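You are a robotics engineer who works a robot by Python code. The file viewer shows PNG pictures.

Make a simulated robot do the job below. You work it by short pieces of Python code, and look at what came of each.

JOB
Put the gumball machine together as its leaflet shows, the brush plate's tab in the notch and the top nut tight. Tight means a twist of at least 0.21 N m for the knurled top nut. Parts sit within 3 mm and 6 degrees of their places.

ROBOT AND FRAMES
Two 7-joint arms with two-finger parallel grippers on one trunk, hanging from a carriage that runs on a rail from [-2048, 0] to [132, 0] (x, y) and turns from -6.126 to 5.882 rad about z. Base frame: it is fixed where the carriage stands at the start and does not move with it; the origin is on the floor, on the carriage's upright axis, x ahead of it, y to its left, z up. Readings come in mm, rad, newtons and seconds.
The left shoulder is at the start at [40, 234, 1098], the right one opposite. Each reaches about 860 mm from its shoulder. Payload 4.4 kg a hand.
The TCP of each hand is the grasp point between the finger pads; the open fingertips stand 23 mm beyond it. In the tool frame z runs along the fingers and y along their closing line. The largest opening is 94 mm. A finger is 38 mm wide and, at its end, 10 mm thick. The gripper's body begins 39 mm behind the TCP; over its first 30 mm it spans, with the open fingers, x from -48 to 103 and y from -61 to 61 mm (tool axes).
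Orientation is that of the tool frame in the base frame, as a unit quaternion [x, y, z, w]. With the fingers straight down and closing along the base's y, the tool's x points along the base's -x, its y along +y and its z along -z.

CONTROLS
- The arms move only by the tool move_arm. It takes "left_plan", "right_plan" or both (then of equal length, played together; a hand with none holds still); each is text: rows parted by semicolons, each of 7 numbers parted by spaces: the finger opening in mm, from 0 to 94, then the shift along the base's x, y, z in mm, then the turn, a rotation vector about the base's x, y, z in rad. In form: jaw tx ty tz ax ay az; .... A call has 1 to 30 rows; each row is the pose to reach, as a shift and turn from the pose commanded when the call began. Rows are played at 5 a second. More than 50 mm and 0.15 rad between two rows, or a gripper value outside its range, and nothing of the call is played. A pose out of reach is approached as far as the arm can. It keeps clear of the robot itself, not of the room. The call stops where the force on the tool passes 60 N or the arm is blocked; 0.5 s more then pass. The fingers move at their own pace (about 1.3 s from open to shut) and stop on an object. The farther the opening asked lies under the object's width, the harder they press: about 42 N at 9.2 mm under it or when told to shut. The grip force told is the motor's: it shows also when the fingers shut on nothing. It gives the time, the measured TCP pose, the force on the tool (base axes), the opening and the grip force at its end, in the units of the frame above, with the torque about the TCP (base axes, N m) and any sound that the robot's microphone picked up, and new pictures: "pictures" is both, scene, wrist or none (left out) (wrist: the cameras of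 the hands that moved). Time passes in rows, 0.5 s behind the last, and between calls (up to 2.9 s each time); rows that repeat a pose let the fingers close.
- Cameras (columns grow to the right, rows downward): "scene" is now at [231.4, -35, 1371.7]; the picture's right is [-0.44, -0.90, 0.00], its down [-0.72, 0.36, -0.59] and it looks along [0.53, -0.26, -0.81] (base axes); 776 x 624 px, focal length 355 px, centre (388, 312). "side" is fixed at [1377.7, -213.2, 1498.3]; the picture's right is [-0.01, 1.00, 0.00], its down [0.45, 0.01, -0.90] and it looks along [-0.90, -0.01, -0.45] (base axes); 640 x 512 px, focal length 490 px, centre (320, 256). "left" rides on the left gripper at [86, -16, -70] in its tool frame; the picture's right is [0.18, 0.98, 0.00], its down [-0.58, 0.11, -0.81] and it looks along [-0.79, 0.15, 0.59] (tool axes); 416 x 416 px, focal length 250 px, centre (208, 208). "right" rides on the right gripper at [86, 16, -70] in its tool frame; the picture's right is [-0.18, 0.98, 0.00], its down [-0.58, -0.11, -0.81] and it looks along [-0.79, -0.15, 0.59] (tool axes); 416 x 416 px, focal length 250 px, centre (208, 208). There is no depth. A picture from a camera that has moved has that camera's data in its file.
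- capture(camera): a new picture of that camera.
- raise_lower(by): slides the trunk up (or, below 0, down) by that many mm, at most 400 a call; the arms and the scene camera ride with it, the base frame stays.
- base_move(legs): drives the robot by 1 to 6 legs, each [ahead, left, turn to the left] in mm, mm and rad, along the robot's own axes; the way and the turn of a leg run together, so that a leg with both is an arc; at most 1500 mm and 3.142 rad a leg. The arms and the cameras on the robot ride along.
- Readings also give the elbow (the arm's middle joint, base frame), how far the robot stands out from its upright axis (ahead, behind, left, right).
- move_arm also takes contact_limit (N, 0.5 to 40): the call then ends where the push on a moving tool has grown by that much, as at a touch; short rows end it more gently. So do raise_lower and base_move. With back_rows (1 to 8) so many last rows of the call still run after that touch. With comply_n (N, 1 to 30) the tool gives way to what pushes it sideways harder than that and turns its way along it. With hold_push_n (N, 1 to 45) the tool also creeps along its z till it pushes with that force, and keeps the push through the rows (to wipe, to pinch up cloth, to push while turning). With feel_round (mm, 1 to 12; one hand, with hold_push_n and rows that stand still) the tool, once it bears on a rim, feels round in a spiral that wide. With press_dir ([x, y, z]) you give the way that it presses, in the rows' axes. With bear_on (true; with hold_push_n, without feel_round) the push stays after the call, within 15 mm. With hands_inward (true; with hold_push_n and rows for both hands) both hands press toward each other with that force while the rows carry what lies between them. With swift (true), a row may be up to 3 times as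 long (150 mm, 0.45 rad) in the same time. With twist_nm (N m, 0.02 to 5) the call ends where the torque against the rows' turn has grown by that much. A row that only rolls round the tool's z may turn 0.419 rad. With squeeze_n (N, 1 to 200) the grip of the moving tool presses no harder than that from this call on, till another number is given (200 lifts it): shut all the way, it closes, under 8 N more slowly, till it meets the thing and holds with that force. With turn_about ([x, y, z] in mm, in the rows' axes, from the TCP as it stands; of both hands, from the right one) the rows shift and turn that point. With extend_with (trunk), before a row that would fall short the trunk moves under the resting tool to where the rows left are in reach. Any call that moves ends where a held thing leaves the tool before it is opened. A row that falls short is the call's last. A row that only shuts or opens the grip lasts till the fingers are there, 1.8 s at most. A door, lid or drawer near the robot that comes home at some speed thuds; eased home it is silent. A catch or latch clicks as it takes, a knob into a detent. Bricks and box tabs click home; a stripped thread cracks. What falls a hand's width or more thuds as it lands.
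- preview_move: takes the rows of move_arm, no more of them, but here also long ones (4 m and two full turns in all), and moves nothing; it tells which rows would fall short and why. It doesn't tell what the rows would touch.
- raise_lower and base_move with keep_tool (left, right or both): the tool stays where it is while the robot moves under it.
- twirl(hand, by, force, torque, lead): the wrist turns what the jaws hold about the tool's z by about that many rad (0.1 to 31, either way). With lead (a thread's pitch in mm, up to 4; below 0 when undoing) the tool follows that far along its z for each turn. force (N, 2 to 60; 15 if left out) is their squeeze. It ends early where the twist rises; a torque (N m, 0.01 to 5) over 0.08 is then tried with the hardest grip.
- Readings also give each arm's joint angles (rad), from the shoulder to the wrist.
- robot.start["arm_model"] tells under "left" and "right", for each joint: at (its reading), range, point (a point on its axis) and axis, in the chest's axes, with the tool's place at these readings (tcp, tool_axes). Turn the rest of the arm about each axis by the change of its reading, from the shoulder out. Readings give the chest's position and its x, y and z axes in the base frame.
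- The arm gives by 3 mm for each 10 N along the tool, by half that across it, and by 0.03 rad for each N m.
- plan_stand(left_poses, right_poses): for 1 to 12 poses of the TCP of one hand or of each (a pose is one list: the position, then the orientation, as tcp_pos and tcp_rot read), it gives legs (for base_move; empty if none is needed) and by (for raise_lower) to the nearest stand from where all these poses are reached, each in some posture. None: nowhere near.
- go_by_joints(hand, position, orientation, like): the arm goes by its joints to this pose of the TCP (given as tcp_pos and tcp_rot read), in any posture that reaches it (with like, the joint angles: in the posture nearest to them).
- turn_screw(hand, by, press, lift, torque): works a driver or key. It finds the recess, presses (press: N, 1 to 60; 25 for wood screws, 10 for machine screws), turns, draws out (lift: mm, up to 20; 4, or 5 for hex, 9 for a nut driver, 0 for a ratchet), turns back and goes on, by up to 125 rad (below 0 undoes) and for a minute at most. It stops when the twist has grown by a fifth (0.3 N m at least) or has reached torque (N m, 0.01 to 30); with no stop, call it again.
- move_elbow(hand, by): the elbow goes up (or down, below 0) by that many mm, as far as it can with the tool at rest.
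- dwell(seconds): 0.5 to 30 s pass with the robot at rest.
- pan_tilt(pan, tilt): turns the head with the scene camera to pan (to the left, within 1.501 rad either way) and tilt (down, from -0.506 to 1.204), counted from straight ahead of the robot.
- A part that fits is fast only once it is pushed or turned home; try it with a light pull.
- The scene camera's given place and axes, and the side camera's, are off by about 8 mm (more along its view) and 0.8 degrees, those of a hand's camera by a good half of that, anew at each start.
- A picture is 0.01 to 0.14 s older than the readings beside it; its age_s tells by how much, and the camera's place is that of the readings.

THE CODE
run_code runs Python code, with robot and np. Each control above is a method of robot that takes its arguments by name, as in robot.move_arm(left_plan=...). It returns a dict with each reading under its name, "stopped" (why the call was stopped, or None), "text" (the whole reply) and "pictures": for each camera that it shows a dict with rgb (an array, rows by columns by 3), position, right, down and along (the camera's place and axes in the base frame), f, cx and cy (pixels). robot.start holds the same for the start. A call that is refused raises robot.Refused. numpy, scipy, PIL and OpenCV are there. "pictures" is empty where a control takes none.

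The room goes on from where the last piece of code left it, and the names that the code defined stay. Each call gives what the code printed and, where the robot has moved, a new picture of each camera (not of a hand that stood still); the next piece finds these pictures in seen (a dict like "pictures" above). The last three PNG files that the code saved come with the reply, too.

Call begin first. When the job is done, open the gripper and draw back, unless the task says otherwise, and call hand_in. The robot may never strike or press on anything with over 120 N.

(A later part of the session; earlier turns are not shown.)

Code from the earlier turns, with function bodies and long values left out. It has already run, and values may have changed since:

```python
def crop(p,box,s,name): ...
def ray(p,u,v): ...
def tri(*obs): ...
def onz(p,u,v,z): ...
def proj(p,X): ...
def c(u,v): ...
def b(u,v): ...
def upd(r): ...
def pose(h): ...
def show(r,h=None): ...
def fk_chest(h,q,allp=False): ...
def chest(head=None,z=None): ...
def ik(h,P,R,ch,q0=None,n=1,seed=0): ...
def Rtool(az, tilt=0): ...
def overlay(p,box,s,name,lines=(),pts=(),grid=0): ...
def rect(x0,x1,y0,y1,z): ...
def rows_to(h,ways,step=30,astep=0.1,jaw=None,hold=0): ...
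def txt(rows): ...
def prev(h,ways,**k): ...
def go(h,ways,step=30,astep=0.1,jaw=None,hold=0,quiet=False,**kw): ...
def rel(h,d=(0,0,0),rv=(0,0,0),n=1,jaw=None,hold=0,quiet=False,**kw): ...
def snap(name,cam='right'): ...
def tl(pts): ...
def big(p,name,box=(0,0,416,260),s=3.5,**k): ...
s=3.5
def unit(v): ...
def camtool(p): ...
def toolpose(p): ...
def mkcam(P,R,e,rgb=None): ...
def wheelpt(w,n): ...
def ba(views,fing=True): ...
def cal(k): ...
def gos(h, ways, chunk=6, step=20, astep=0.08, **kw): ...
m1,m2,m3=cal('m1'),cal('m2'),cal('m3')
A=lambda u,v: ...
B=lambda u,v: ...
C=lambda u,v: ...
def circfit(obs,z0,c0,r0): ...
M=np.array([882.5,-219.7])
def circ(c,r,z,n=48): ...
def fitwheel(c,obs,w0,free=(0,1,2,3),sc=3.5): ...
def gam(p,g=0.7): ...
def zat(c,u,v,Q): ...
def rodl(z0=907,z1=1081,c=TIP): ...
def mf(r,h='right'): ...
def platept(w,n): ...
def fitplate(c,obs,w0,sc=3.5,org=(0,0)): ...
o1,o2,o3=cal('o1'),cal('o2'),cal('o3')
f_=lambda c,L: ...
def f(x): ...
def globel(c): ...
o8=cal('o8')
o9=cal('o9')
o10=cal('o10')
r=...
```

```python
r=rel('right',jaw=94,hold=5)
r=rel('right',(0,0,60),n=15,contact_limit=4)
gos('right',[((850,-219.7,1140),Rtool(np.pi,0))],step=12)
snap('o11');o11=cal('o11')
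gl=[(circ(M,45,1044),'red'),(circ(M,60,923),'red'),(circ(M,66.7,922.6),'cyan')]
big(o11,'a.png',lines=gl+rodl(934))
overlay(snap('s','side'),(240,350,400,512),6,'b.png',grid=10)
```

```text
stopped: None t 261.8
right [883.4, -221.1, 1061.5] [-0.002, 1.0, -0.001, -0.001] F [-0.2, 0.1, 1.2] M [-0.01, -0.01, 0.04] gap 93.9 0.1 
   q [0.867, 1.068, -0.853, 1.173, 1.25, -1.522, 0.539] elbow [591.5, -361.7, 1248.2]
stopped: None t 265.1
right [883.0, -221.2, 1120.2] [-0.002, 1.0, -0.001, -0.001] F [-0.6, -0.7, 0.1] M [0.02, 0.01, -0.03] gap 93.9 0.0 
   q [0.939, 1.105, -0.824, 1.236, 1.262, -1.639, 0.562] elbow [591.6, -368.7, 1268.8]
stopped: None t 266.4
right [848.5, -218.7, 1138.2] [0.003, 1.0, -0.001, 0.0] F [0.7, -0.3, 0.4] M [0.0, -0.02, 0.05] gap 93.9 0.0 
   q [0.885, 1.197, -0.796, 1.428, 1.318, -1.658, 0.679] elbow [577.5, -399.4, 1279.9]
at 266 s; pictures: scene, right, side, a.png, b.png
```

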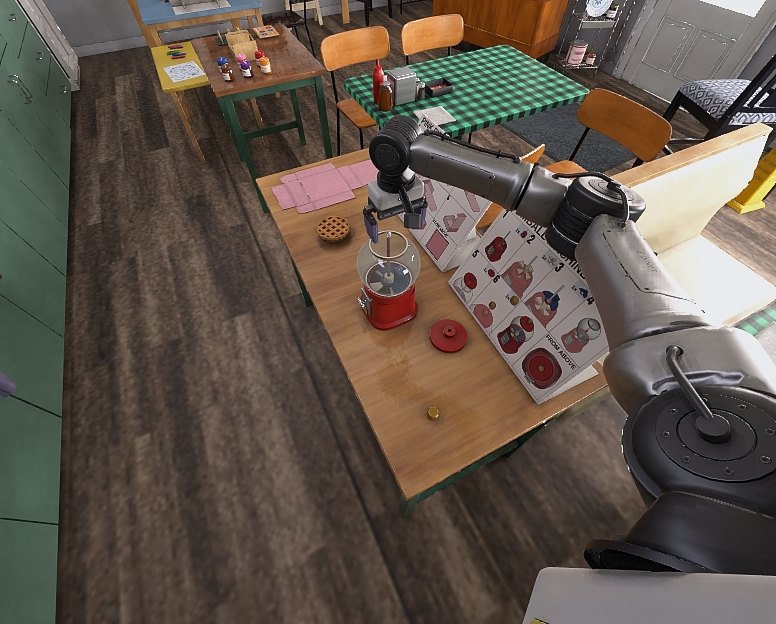

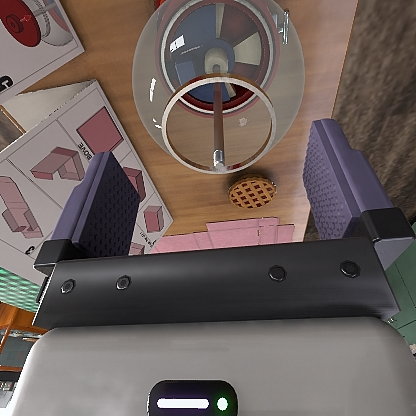

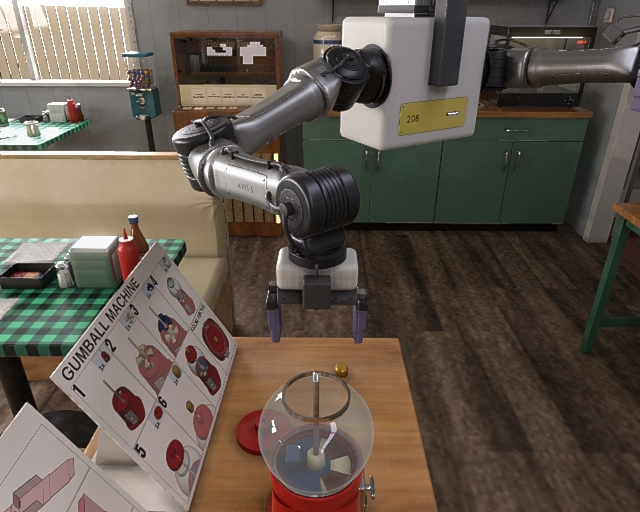

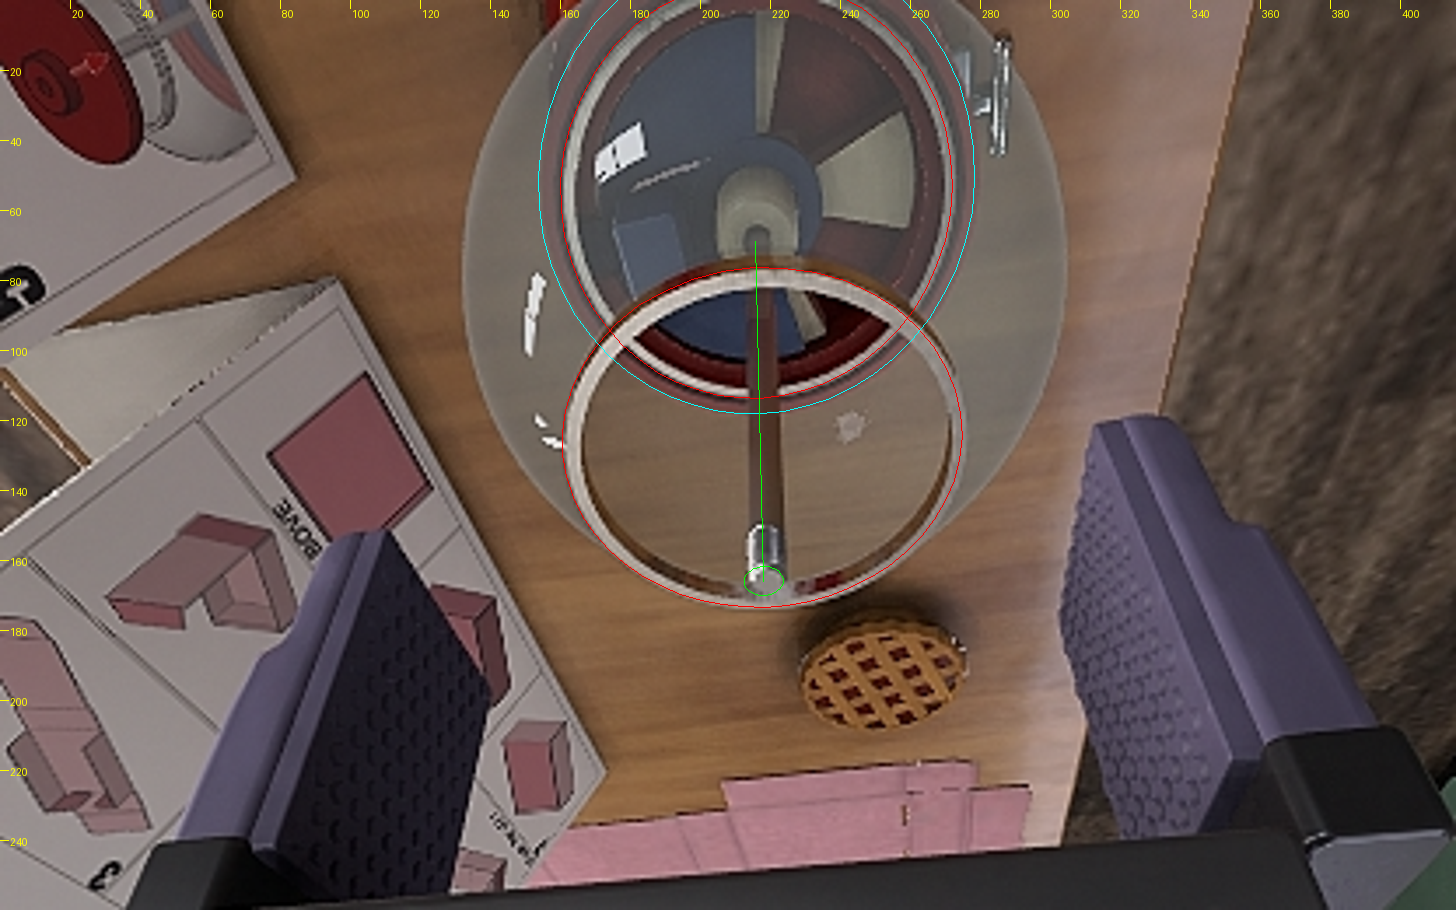

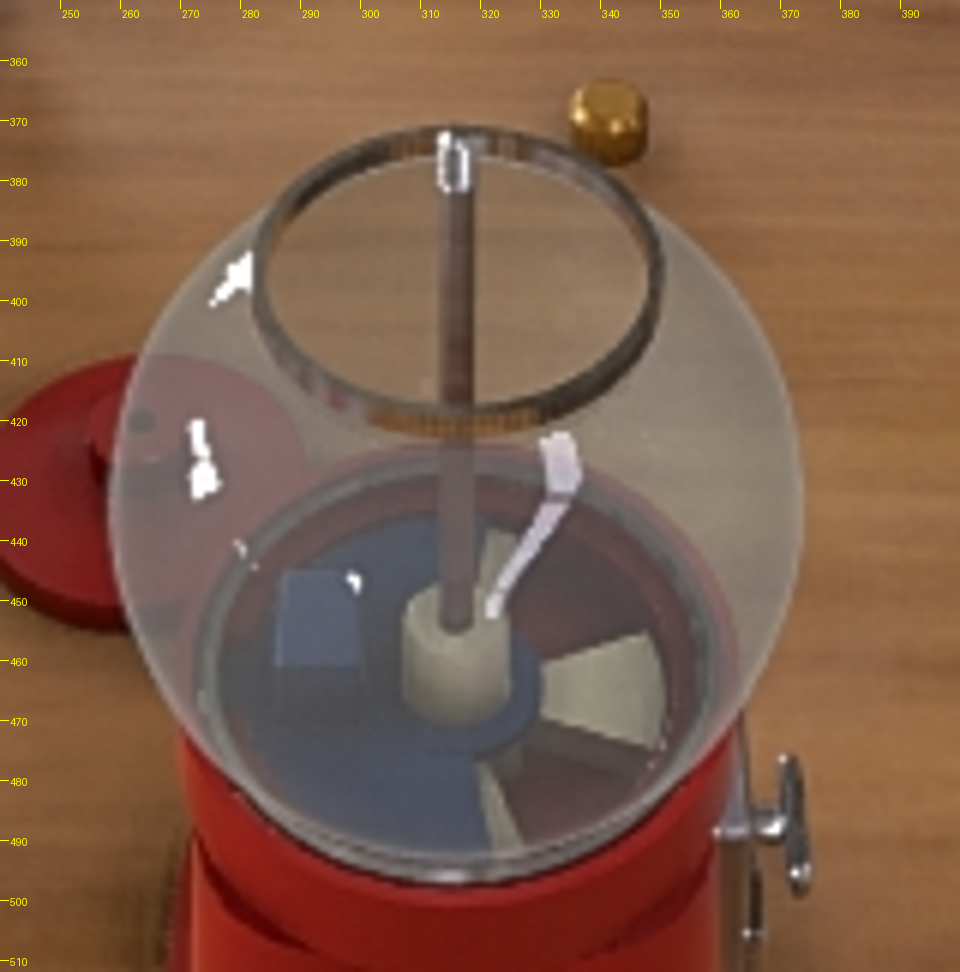

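```python
LC=np.array([718.3,-318.1])
gos('right',[((730,-260,1140),Rtool(np.pi,0)),((700,-310,980),None),(np.r_[LC,900],None)],jaw=50)
go('right',(np.r_[LC,865],Rtool(np.pi,0)),step=8,hold=2)
snap('l1');l1=cal('l1');print(l1['tcp'][0])
big(gam(l1),'a.png',lines=[(circ(LC,16,829.5),'lime'),(circ(LC,4.7,829.5),'lime'),(circ(LC,16,815),'cyan'),(circ(LC,49,799.5),'cyan'),(circ(LC,49,810),'yellow')])
```

```text
stopped: None t 273.0
right [718.6, -318.4, 898.4] [-0.001, 1.0, 0.0, 0.001] F [-0.6, 0.2, 0.4] M [0.03, 0.0, -0.02] gap 49.6 0.0 
   q [0.353, 1.368, -1.054, 1.536, 1.351, -0.88, 0.731] elbow [513.9, -461.2, 1273.3]
stopped: None t 274.5
right [718.3, -318.7, 866.7] [-0.002, 1.0, -0.001, -0.002] F [0.2, 0.1, 0.3] M [-0.01, -0.05, 0.0] gap 49.6 0.0 
   q [0.375, 1.297, -1.112, 1.44, 1.346, -0.843, 0.7] elbow [515.3, -451.0, 1251.0]
[ 719.   -317.85  865.98]
at 275 s; pictures: scene, right, side, a.png
```

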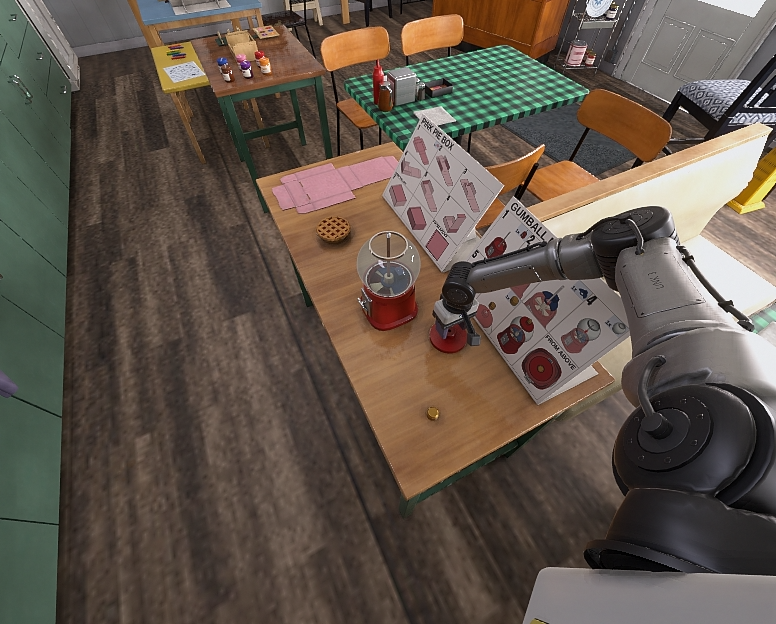

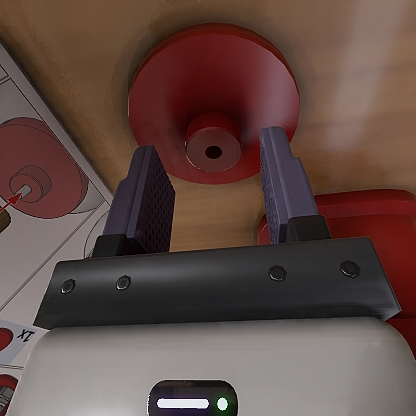

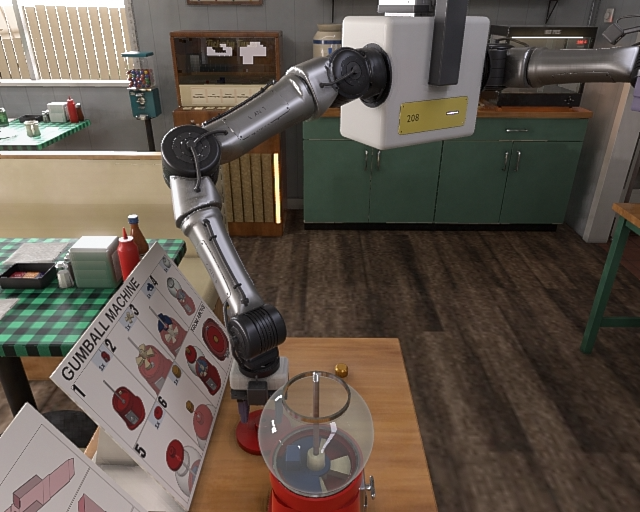

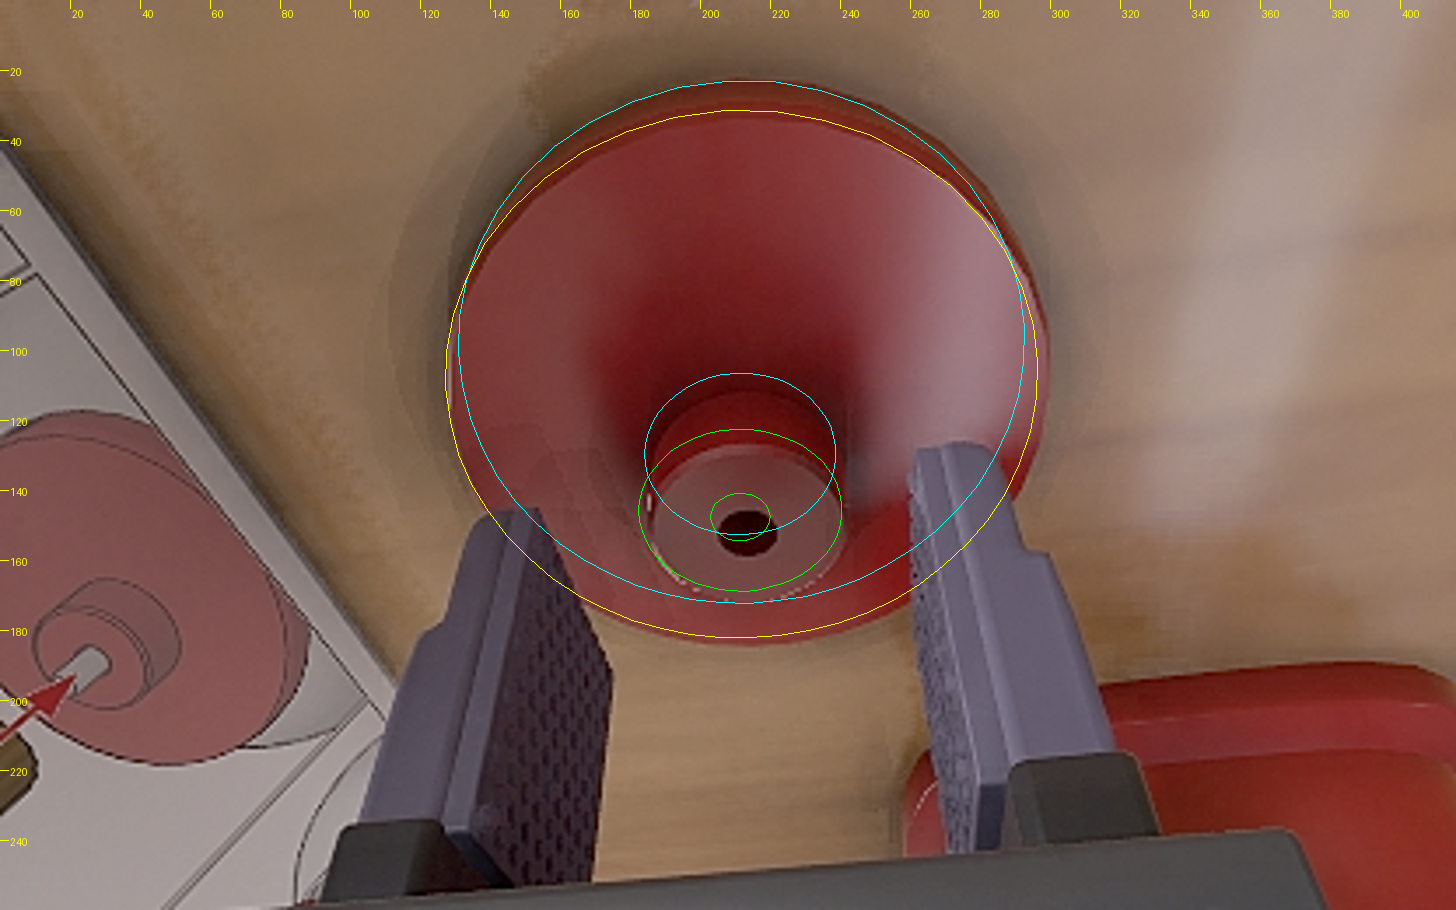

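```python
print(tri((l1,747/s,533/s),(cal('w5'),722/s,698/s),(m3,374/s,367/s),(o1,788/s,669/s),(cal('w4'),207/s,488/s)))
gos('right',[(np.r_[LC,870],Rtool(2.0,0))])
snap('l2');l2=cal('l2');big(gam(l2),'a.png',lines=[(circ(LC,16,829.5),'lime'),(circ(LC,4.7,829.5),'lime')])
gos('right',[(np.r_[LC,868],Rtool(np.pi,0))])
snap('l3');l3=cal('l3');big(gam(l3),'b.png',lines=[(circ(LC,16,829.5),'lime'),(circ(LC,4.7,829.5),'lime')])
```

```text
(array([ 718.39, -317.33,  830.89]), [1.5, 0.7, 0.5, 0.2, 1.1])
stopped: None t 278.7
right [718.8, -318.2, 870.8] [0.541, 0.841, 0.003, 0.0] F [-0.2, -0.2, -0.2] M [-0.01, -0.02, -0.02] gap 49.6 0.0 
   q [0.314, 1.3, -1.026, 1.452, 1.339, -0.859, 1.838] elbow [510.8, -452.5, 1249.0]
stopped: None t 283.0
right [721.4, -315.7, 866.1] [0.001, 1.0, 0.002, 0.0] F [0.0, 0.8, 0.2] M [0.01, 0.02, 0.01] gap 49.6 0.1 
   q [0.374, 1.297, -1.105, 1.44, 1.351, -0.843, 0.702] elbow [519.5, -449.6, 1250.4]
at 283 s; pictures: scene, side, a.png, b.png
```

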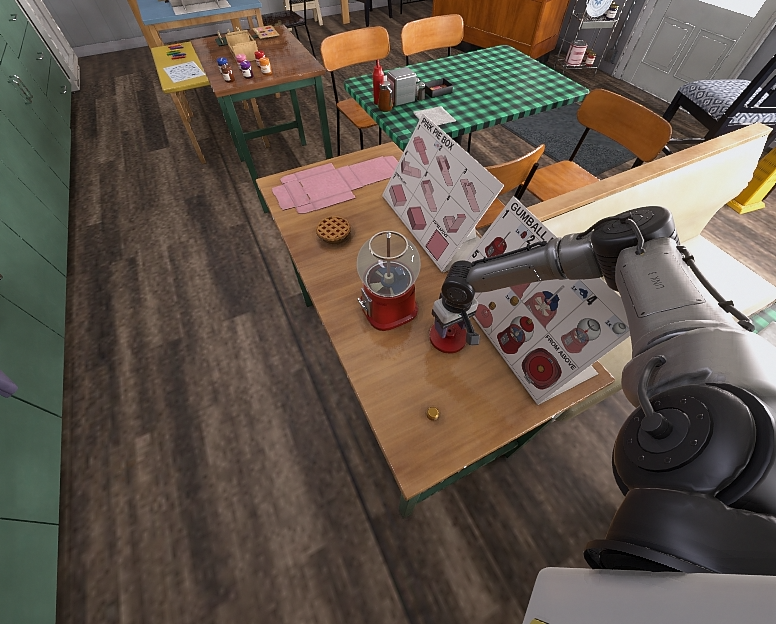

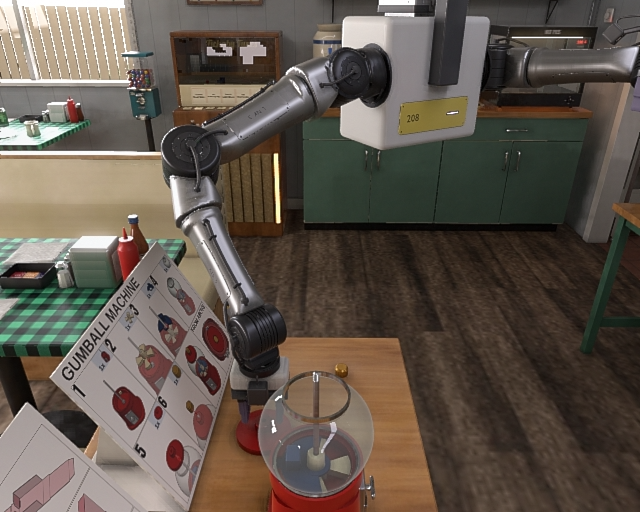

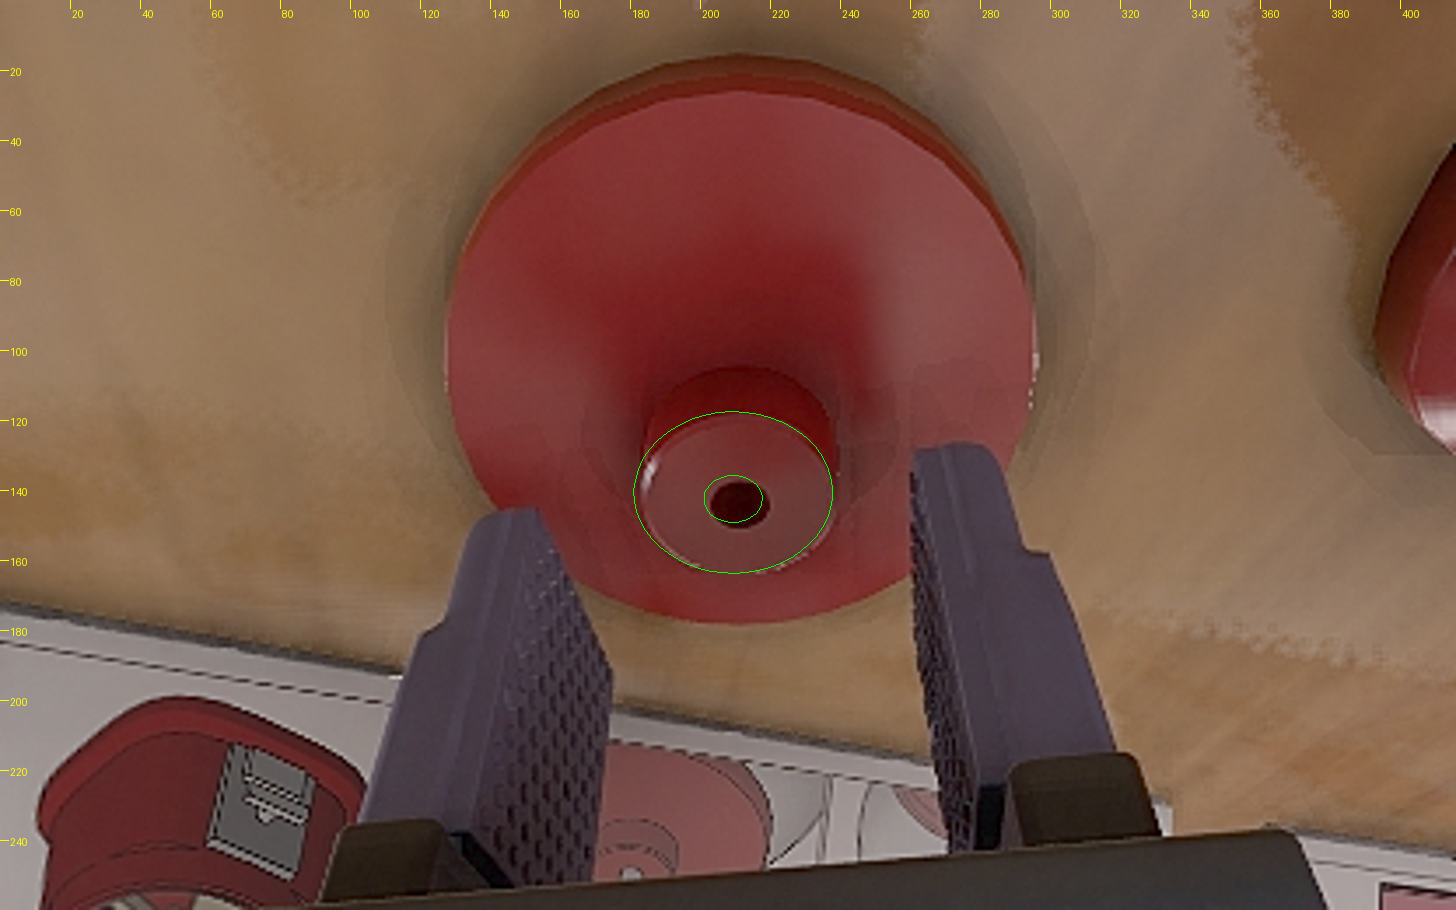

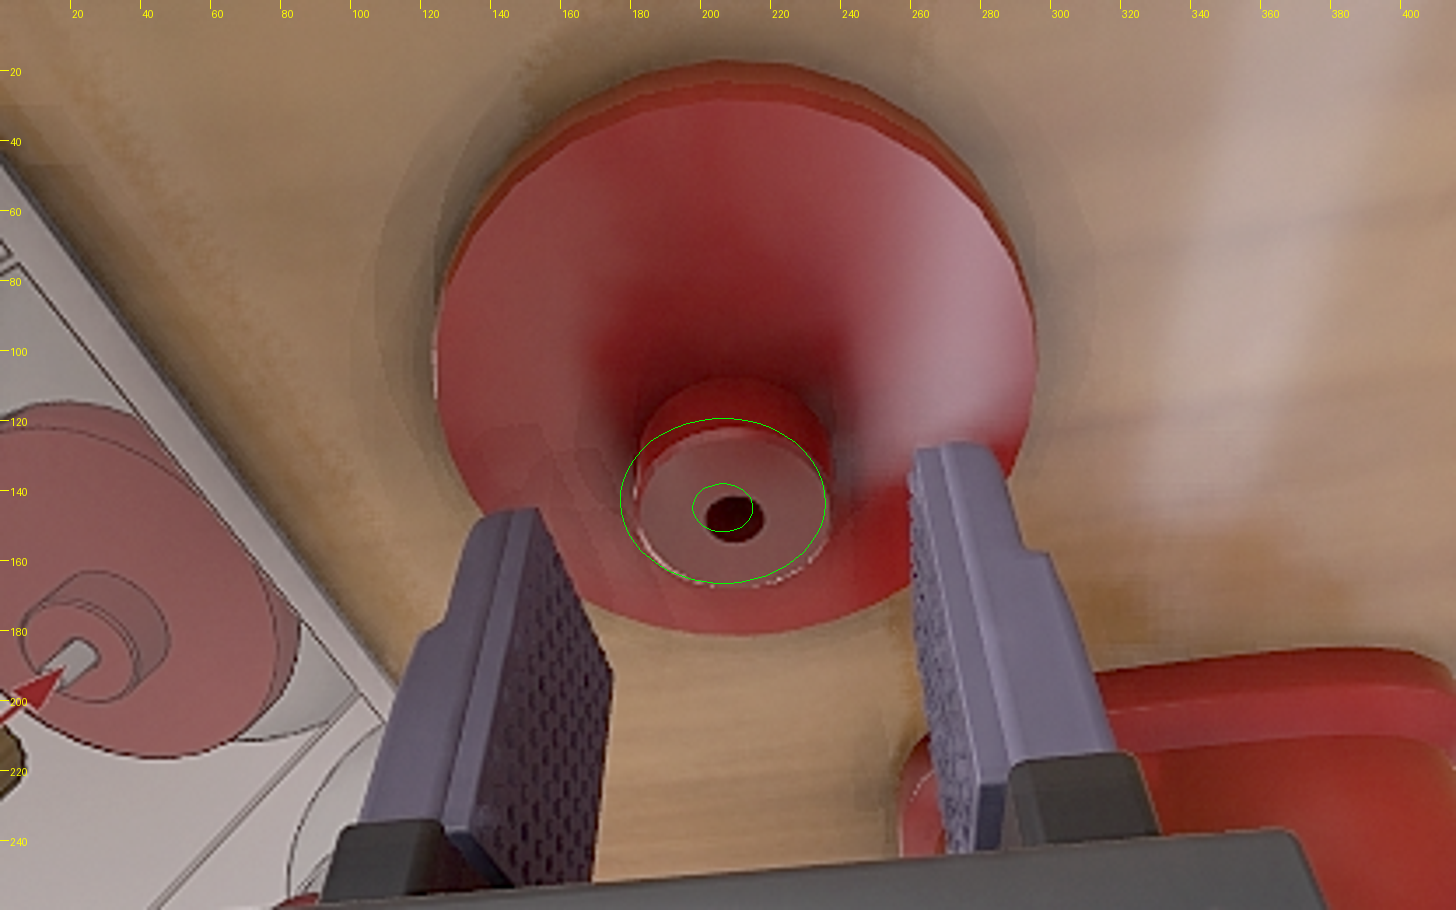

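```python
LT,e=tri((l1,747/s,533/s),(l2,739/s,505/s),(l3,735/s,519/s));print(LT,e)
Ln=onz(l3,735/s,519/s,LT[2]);d=Ln-l3['tcp'][0];print(d)
rel('right',(d[0],d[1],0),jaw=44,hold=2)
r=rel('right',(0,0,d[2]+11.5),n=8,hold=1,contact_limit=3)
r=rel('right',jaw=0,hold=7,squeeze_n=28)
snap('l4');l4=cal('l4')
r=rel('right',(0,0,30),n=6,hold=3);print(mf(r))
snap('l5');l5=cal('l5')
overlay(gam(l4),(100,40,330,230),6,'a.png',grid=10,lines=[(circ(Ln,16,LT[2]),'lime'),(circ(Ln,4.7,LT[2]),'lime')])
overlay(gam(l5),(100,40,330,230),6,'b.png',grid=10)
```

```text
[ 718.87 -316.72  832.25] [0.5, 0.1, 0.6]
[ -2.63  -0.46 -33.86]
stopped: None t 283.6
right [716.6, -318.1, 867.1] [0.001, 1.0, 0.002, 0.0] F [0.3, 0.7, 0.8] M [0.0, 0.0, -0.01] gap 43.5 0.1 
   q [0.368, 1.302, -1.107, 1.449, 1.347, -0.836, 0.709] elbow [514.0, -449.7, 1251.3]
stopped: None t 285.6
right [717.6, -317.9, 844.7] [0.002, 1.0, 0.002, 0.0] F [-0.7, -0.1, 0.6] M [0.02, 0.01, 0.01] gap 43.5 0.0 
   q [0.358, 1.253, -1.11, 1.384, 1.342, -0.815, 0.684] elbow [519.0, -442.2, 1235.6]
stopped: None t 288.4
right [716.3, -317.0, 845.7] [0.002, 1.0, 0.002, 0.0] F [-0.3, 0.0, 1.0] M [0.16, 0.07, 0.06] gap 31.3 24.5 
   q [0.356, 1.255, -1.11, 1.388, 1.34, -0.813, 0.689] elbow [517.6, -442.0, 1236.6]
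stopped: None t 290.3
right [716.2, -317.2, 875.2] [0.002, 1.0, 0.002, 0.0] F [0.3, 0.1, -2.2] M [-0.02, -0.01, -0.01] gap 31.3 24.1 
   q [0.363, 1.319, -1.094, 1.475, 1.346, -0.846, 0.721] elbow [513.9, -455.4, 1258.9]
[-0.07  0.04 -1.8 ]
at 290 s; pictures: scene, right, side, a.png, b.png
```

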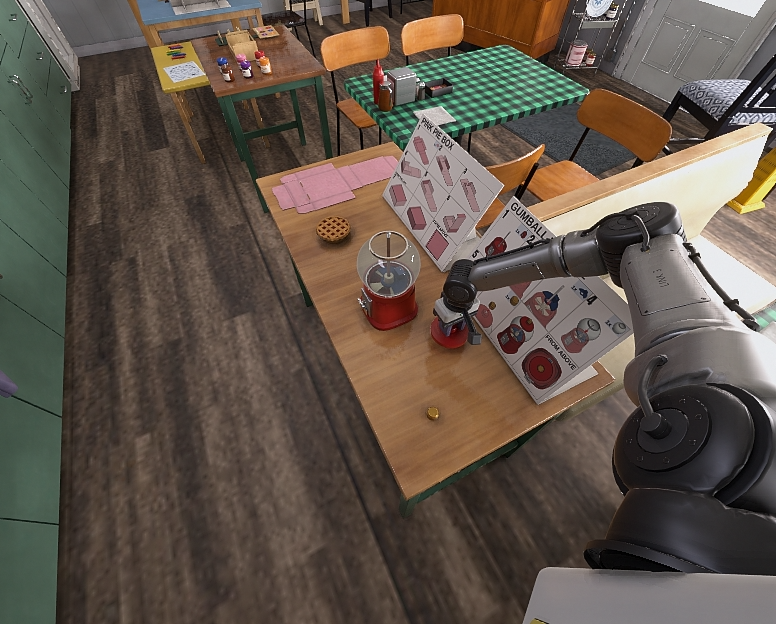

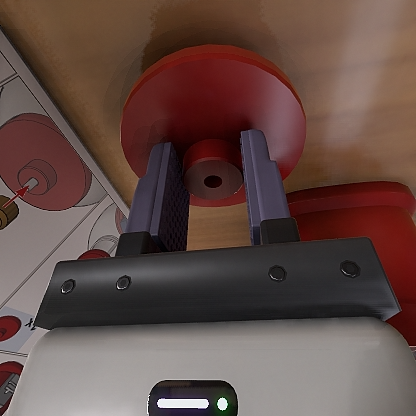

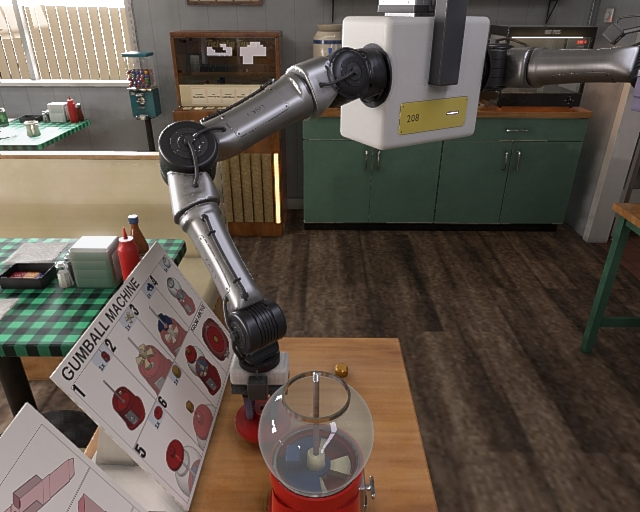

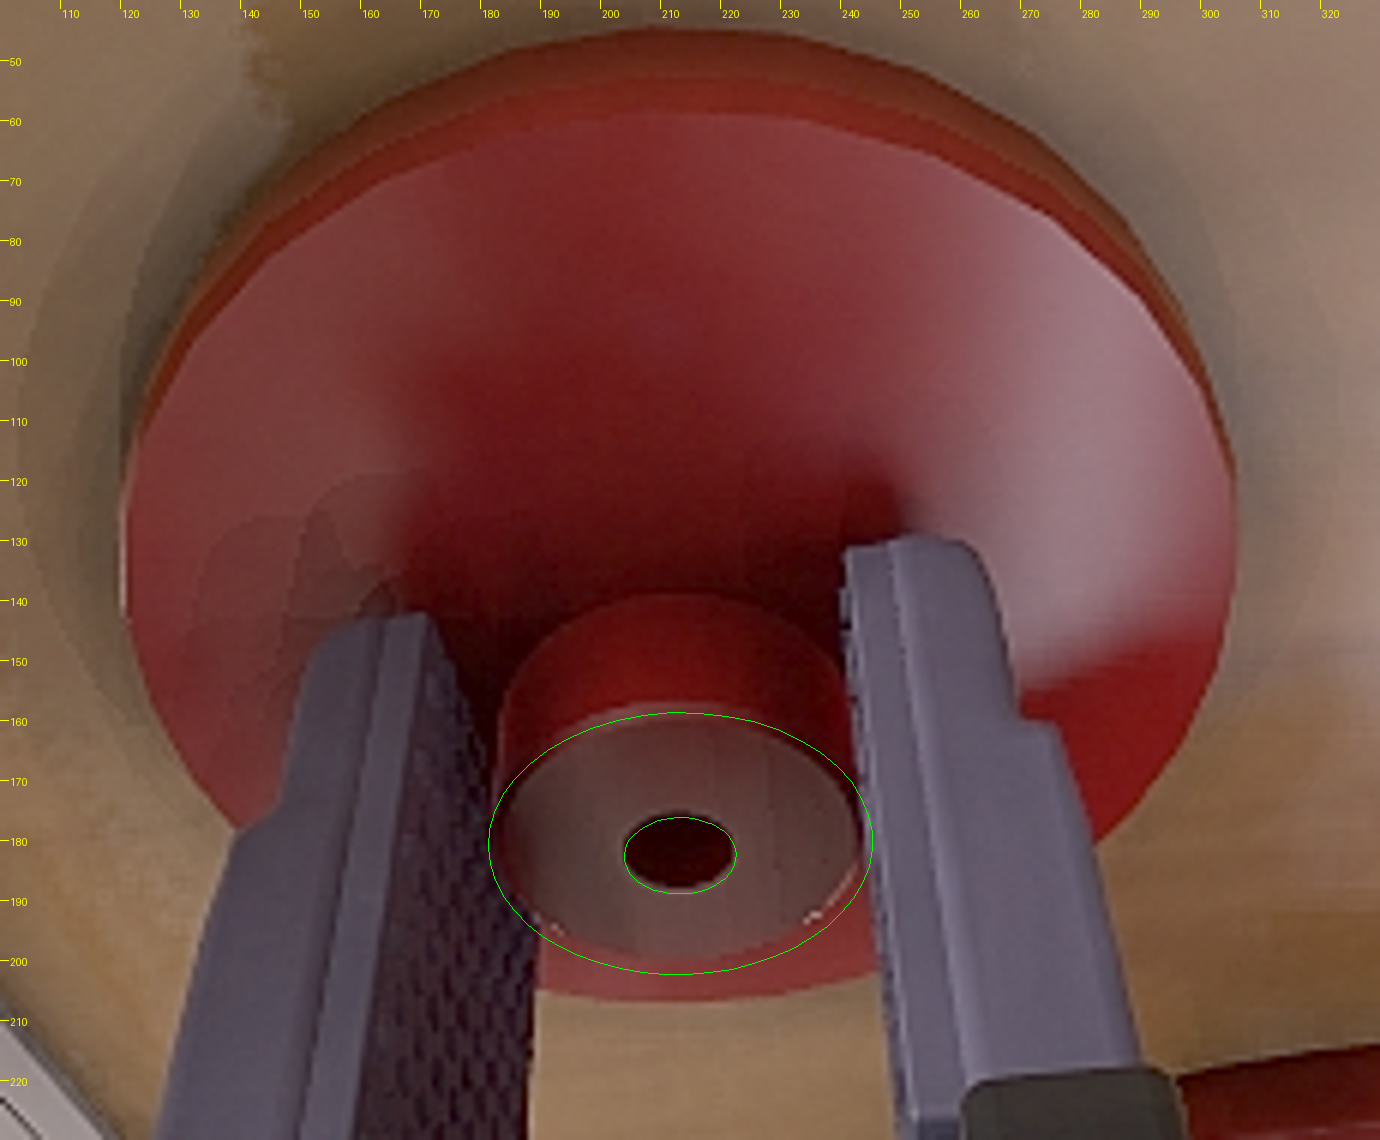

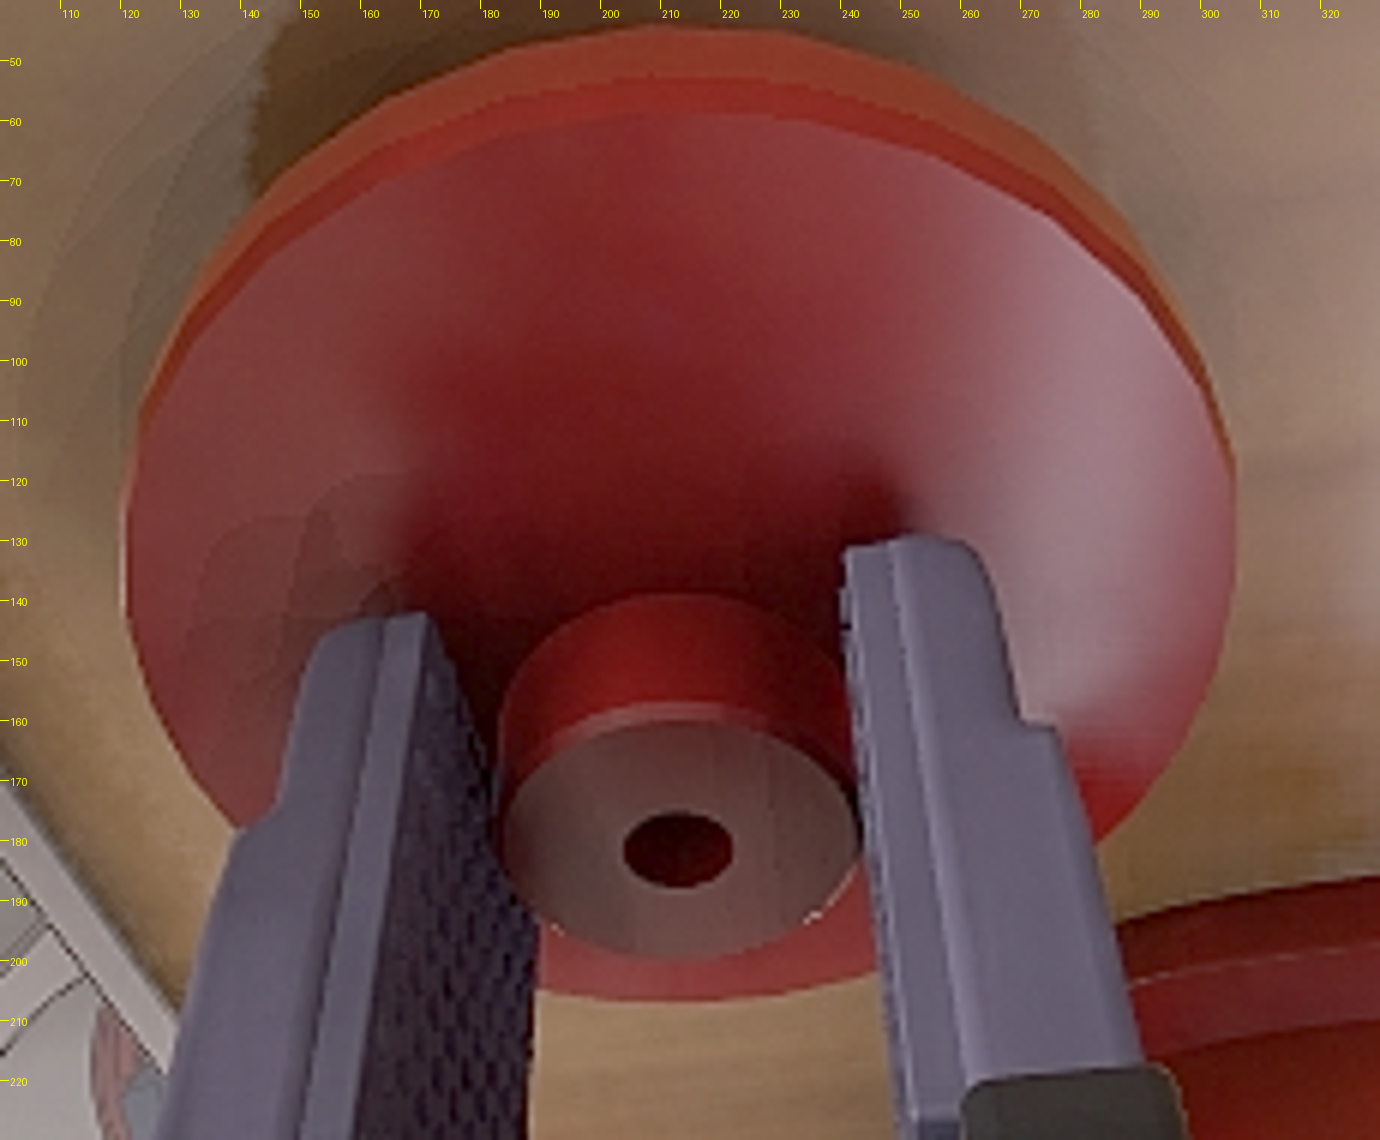

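```python
P,R=l4['tcp'];LH=R.inv().apply(onz(l4,100+678/6,40+850/6,LT[2])-P);print(LH)
print(tri((o9,739/s,749/s),(o10,745/s,826/s),(o11,767/s,580/s),(m3,140+490/7,1244/7),(m2,145+498/7,1198/7),(o8,741/s,172/s)))
TIP=np.array([882.6,-219.2,1081.5]);RD=Rtool(np.pi,0)
top=TIP+[0,0,32.5+8]-RD.apply(LH);print(top)
gos('right',[((720,-300,1000),RD),((730,-270,1165),None),(top+[0,0,25],None)],step=16,chunk=8)
go('right',(top,RD),step=6,hold=2,contact_limit=3)
snap('l6');l6=cal('l6');P,R=l6['tcp'];print(P+R.apply(LH))
big(gam(l6),'a.png',lines=gl+[(circ(TIP,78,977),'yellow')])
overlay(snap('s','side'),(240,290,400,450),6,'b.png',grid=10)
overlay(snap('s','scene'),(340,190,440,310),8,'c.png',grid=10)
```

```text
[-0.81  0.28 12.4 ]
(array([ 882.17, -219.1 , 1080.99]), [0.5, 0.4, 0.2, 1.1, 0.3, 0.3])
[ 881.79 -219.48 1134.4 ]
stopped: None t 298.5
right [880.3, -220.6, 1159.1] [-0.003, 1.0, 0.0, 0.002] F [-0.4, -0.9, -1.9] M [-0.01, 0.01, -0.03] gap 31.3 24.0 
   q [0.99, 1.122, -0.789, 1.274, 1.262, -1.724, 0.574] elbow [595.7, -374.1, 1277.7]
stopped: None t 300.1
right [883.7, -218.8, 1134.6] [0.001, 1.0, 0.001, 0.003] F [-0.9, 0.2, -1.9] M [-0.03, 0.02, 0.07] gap 31.3 24.5 
   q [0.955, 1.107, -0.792, 1.25, 1.251, -1.679, 0.574] elbow [592.5, -366.6, 1267.0]
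[ 884.86 -218.29 1123.11]
at 300 s; pictures: scene, right, side, a.png, b.png, c.png
```

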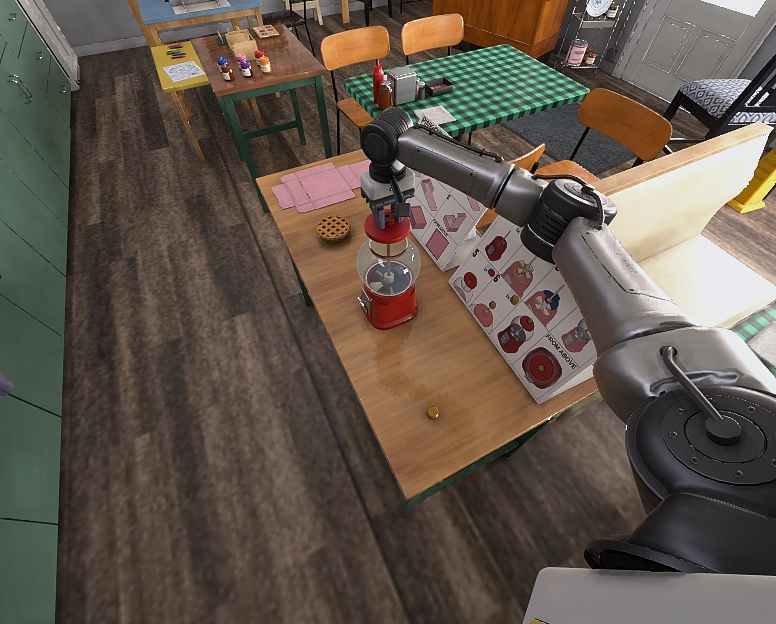

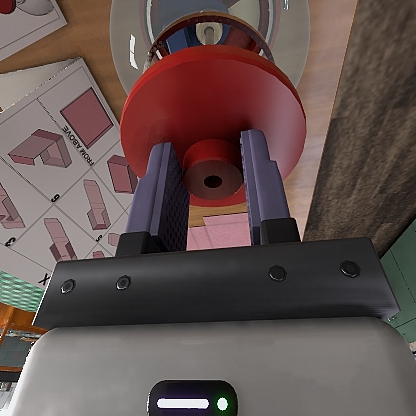

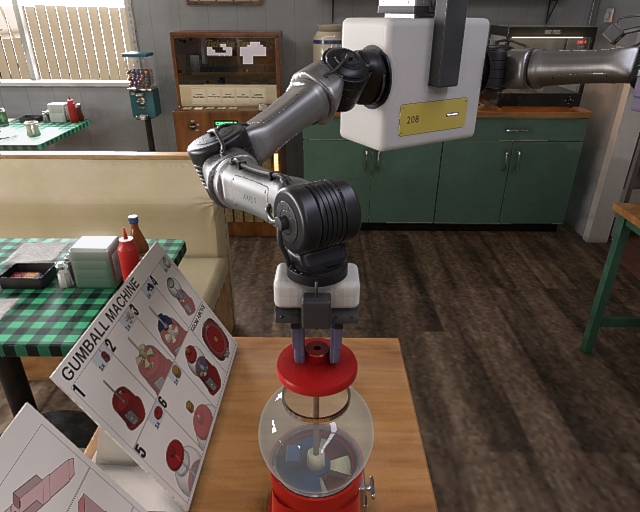

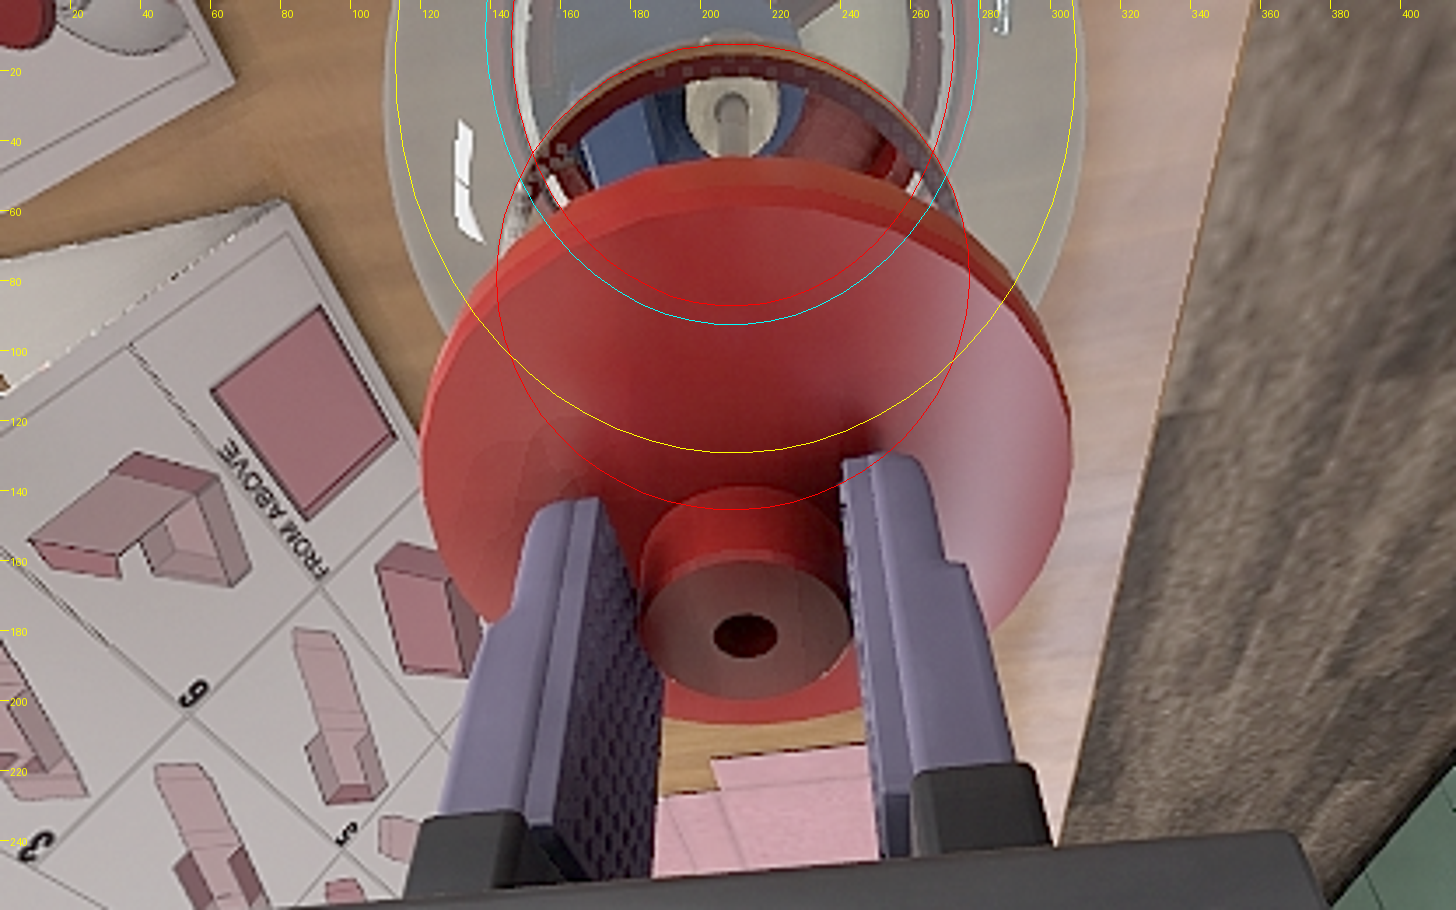

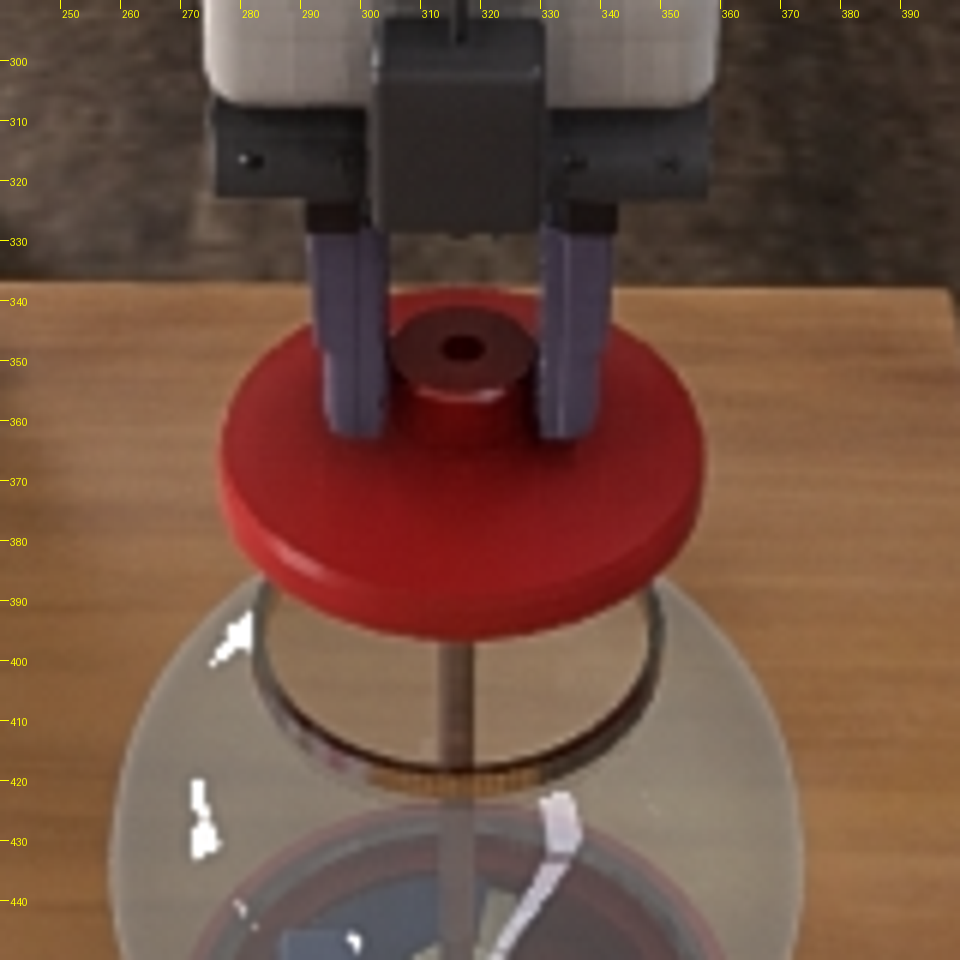

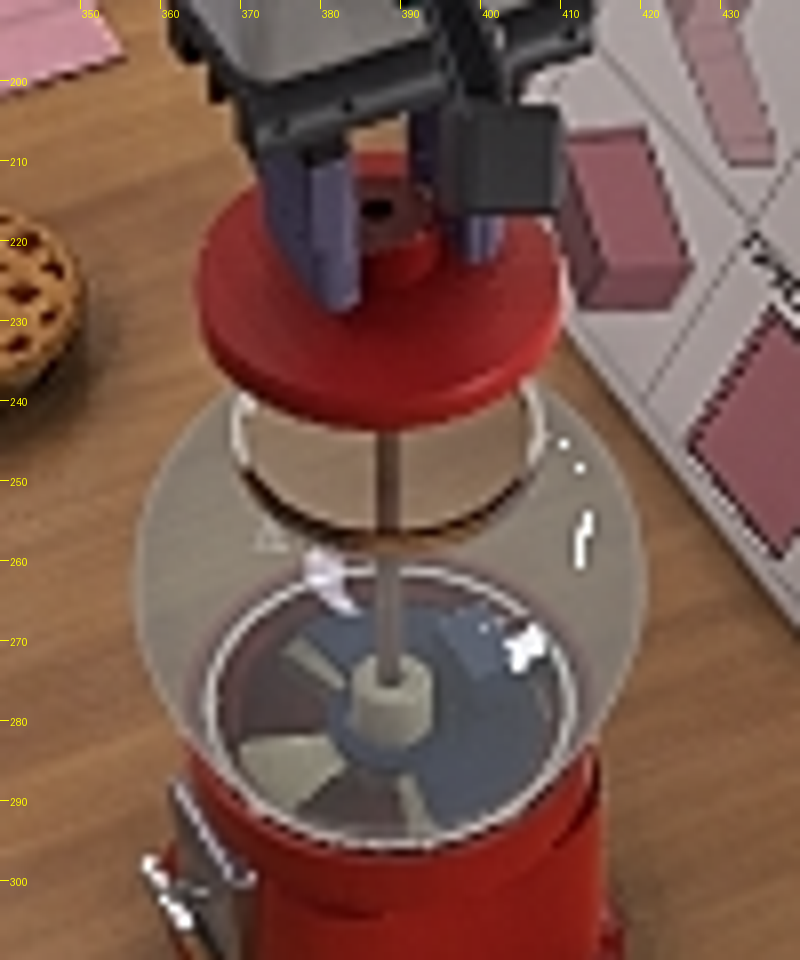

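```python
rel('right',(-1.3,-1.4,0),hold=2)
overlay(snap('s','side'),(240,290,400,450),6,'a.png',grid=10)
r=rel('right',(0,0,-32),n=26,hold=1,contact_limit=3)
snap('l7');l7=cal('l7');P,R=l7['tcp'];print(P+R.apply(LH))
overlay(snap('s','side'),(240,290,400,450),6,'b.png',grid=10)
```

```text
stopped: None t 300.8
right [881.9, -219.7, 1135.3] [0.001, 1.0, 0.001, 0.003] F [-0.1, 0.6, -1.1] M [-0.02, 0.02, 0.02] gap 31.3 23.9 
   q [0.951, 1.112, -0.792, 1.258, 1.255, -1.679, 0.578] elbow [593.3, -370.7, 1270.0]
stopped: stopped in row 19 (right hand): the force on the tool changed by as much as was asked; the commanded pose now lies on the row's line, as far along as the tool got t 305.2
right [880.6, -219.7, 1113.4] [0.001, 1.0, 0.001, 0.003] F [-2.5, -0.1, -1.4] M [0.0, 0.02, 0.02] gap 31.3 23.9 
   q [0.913, 1.103, -0.794, 1.248, 1.25, -1.634, 0.574] elbow [589.7, -370.8, 1262.8]
[ 882.34 -218.88 1101.24]
at 305 s; pictures: scene, right, side, a.png, b.png
```

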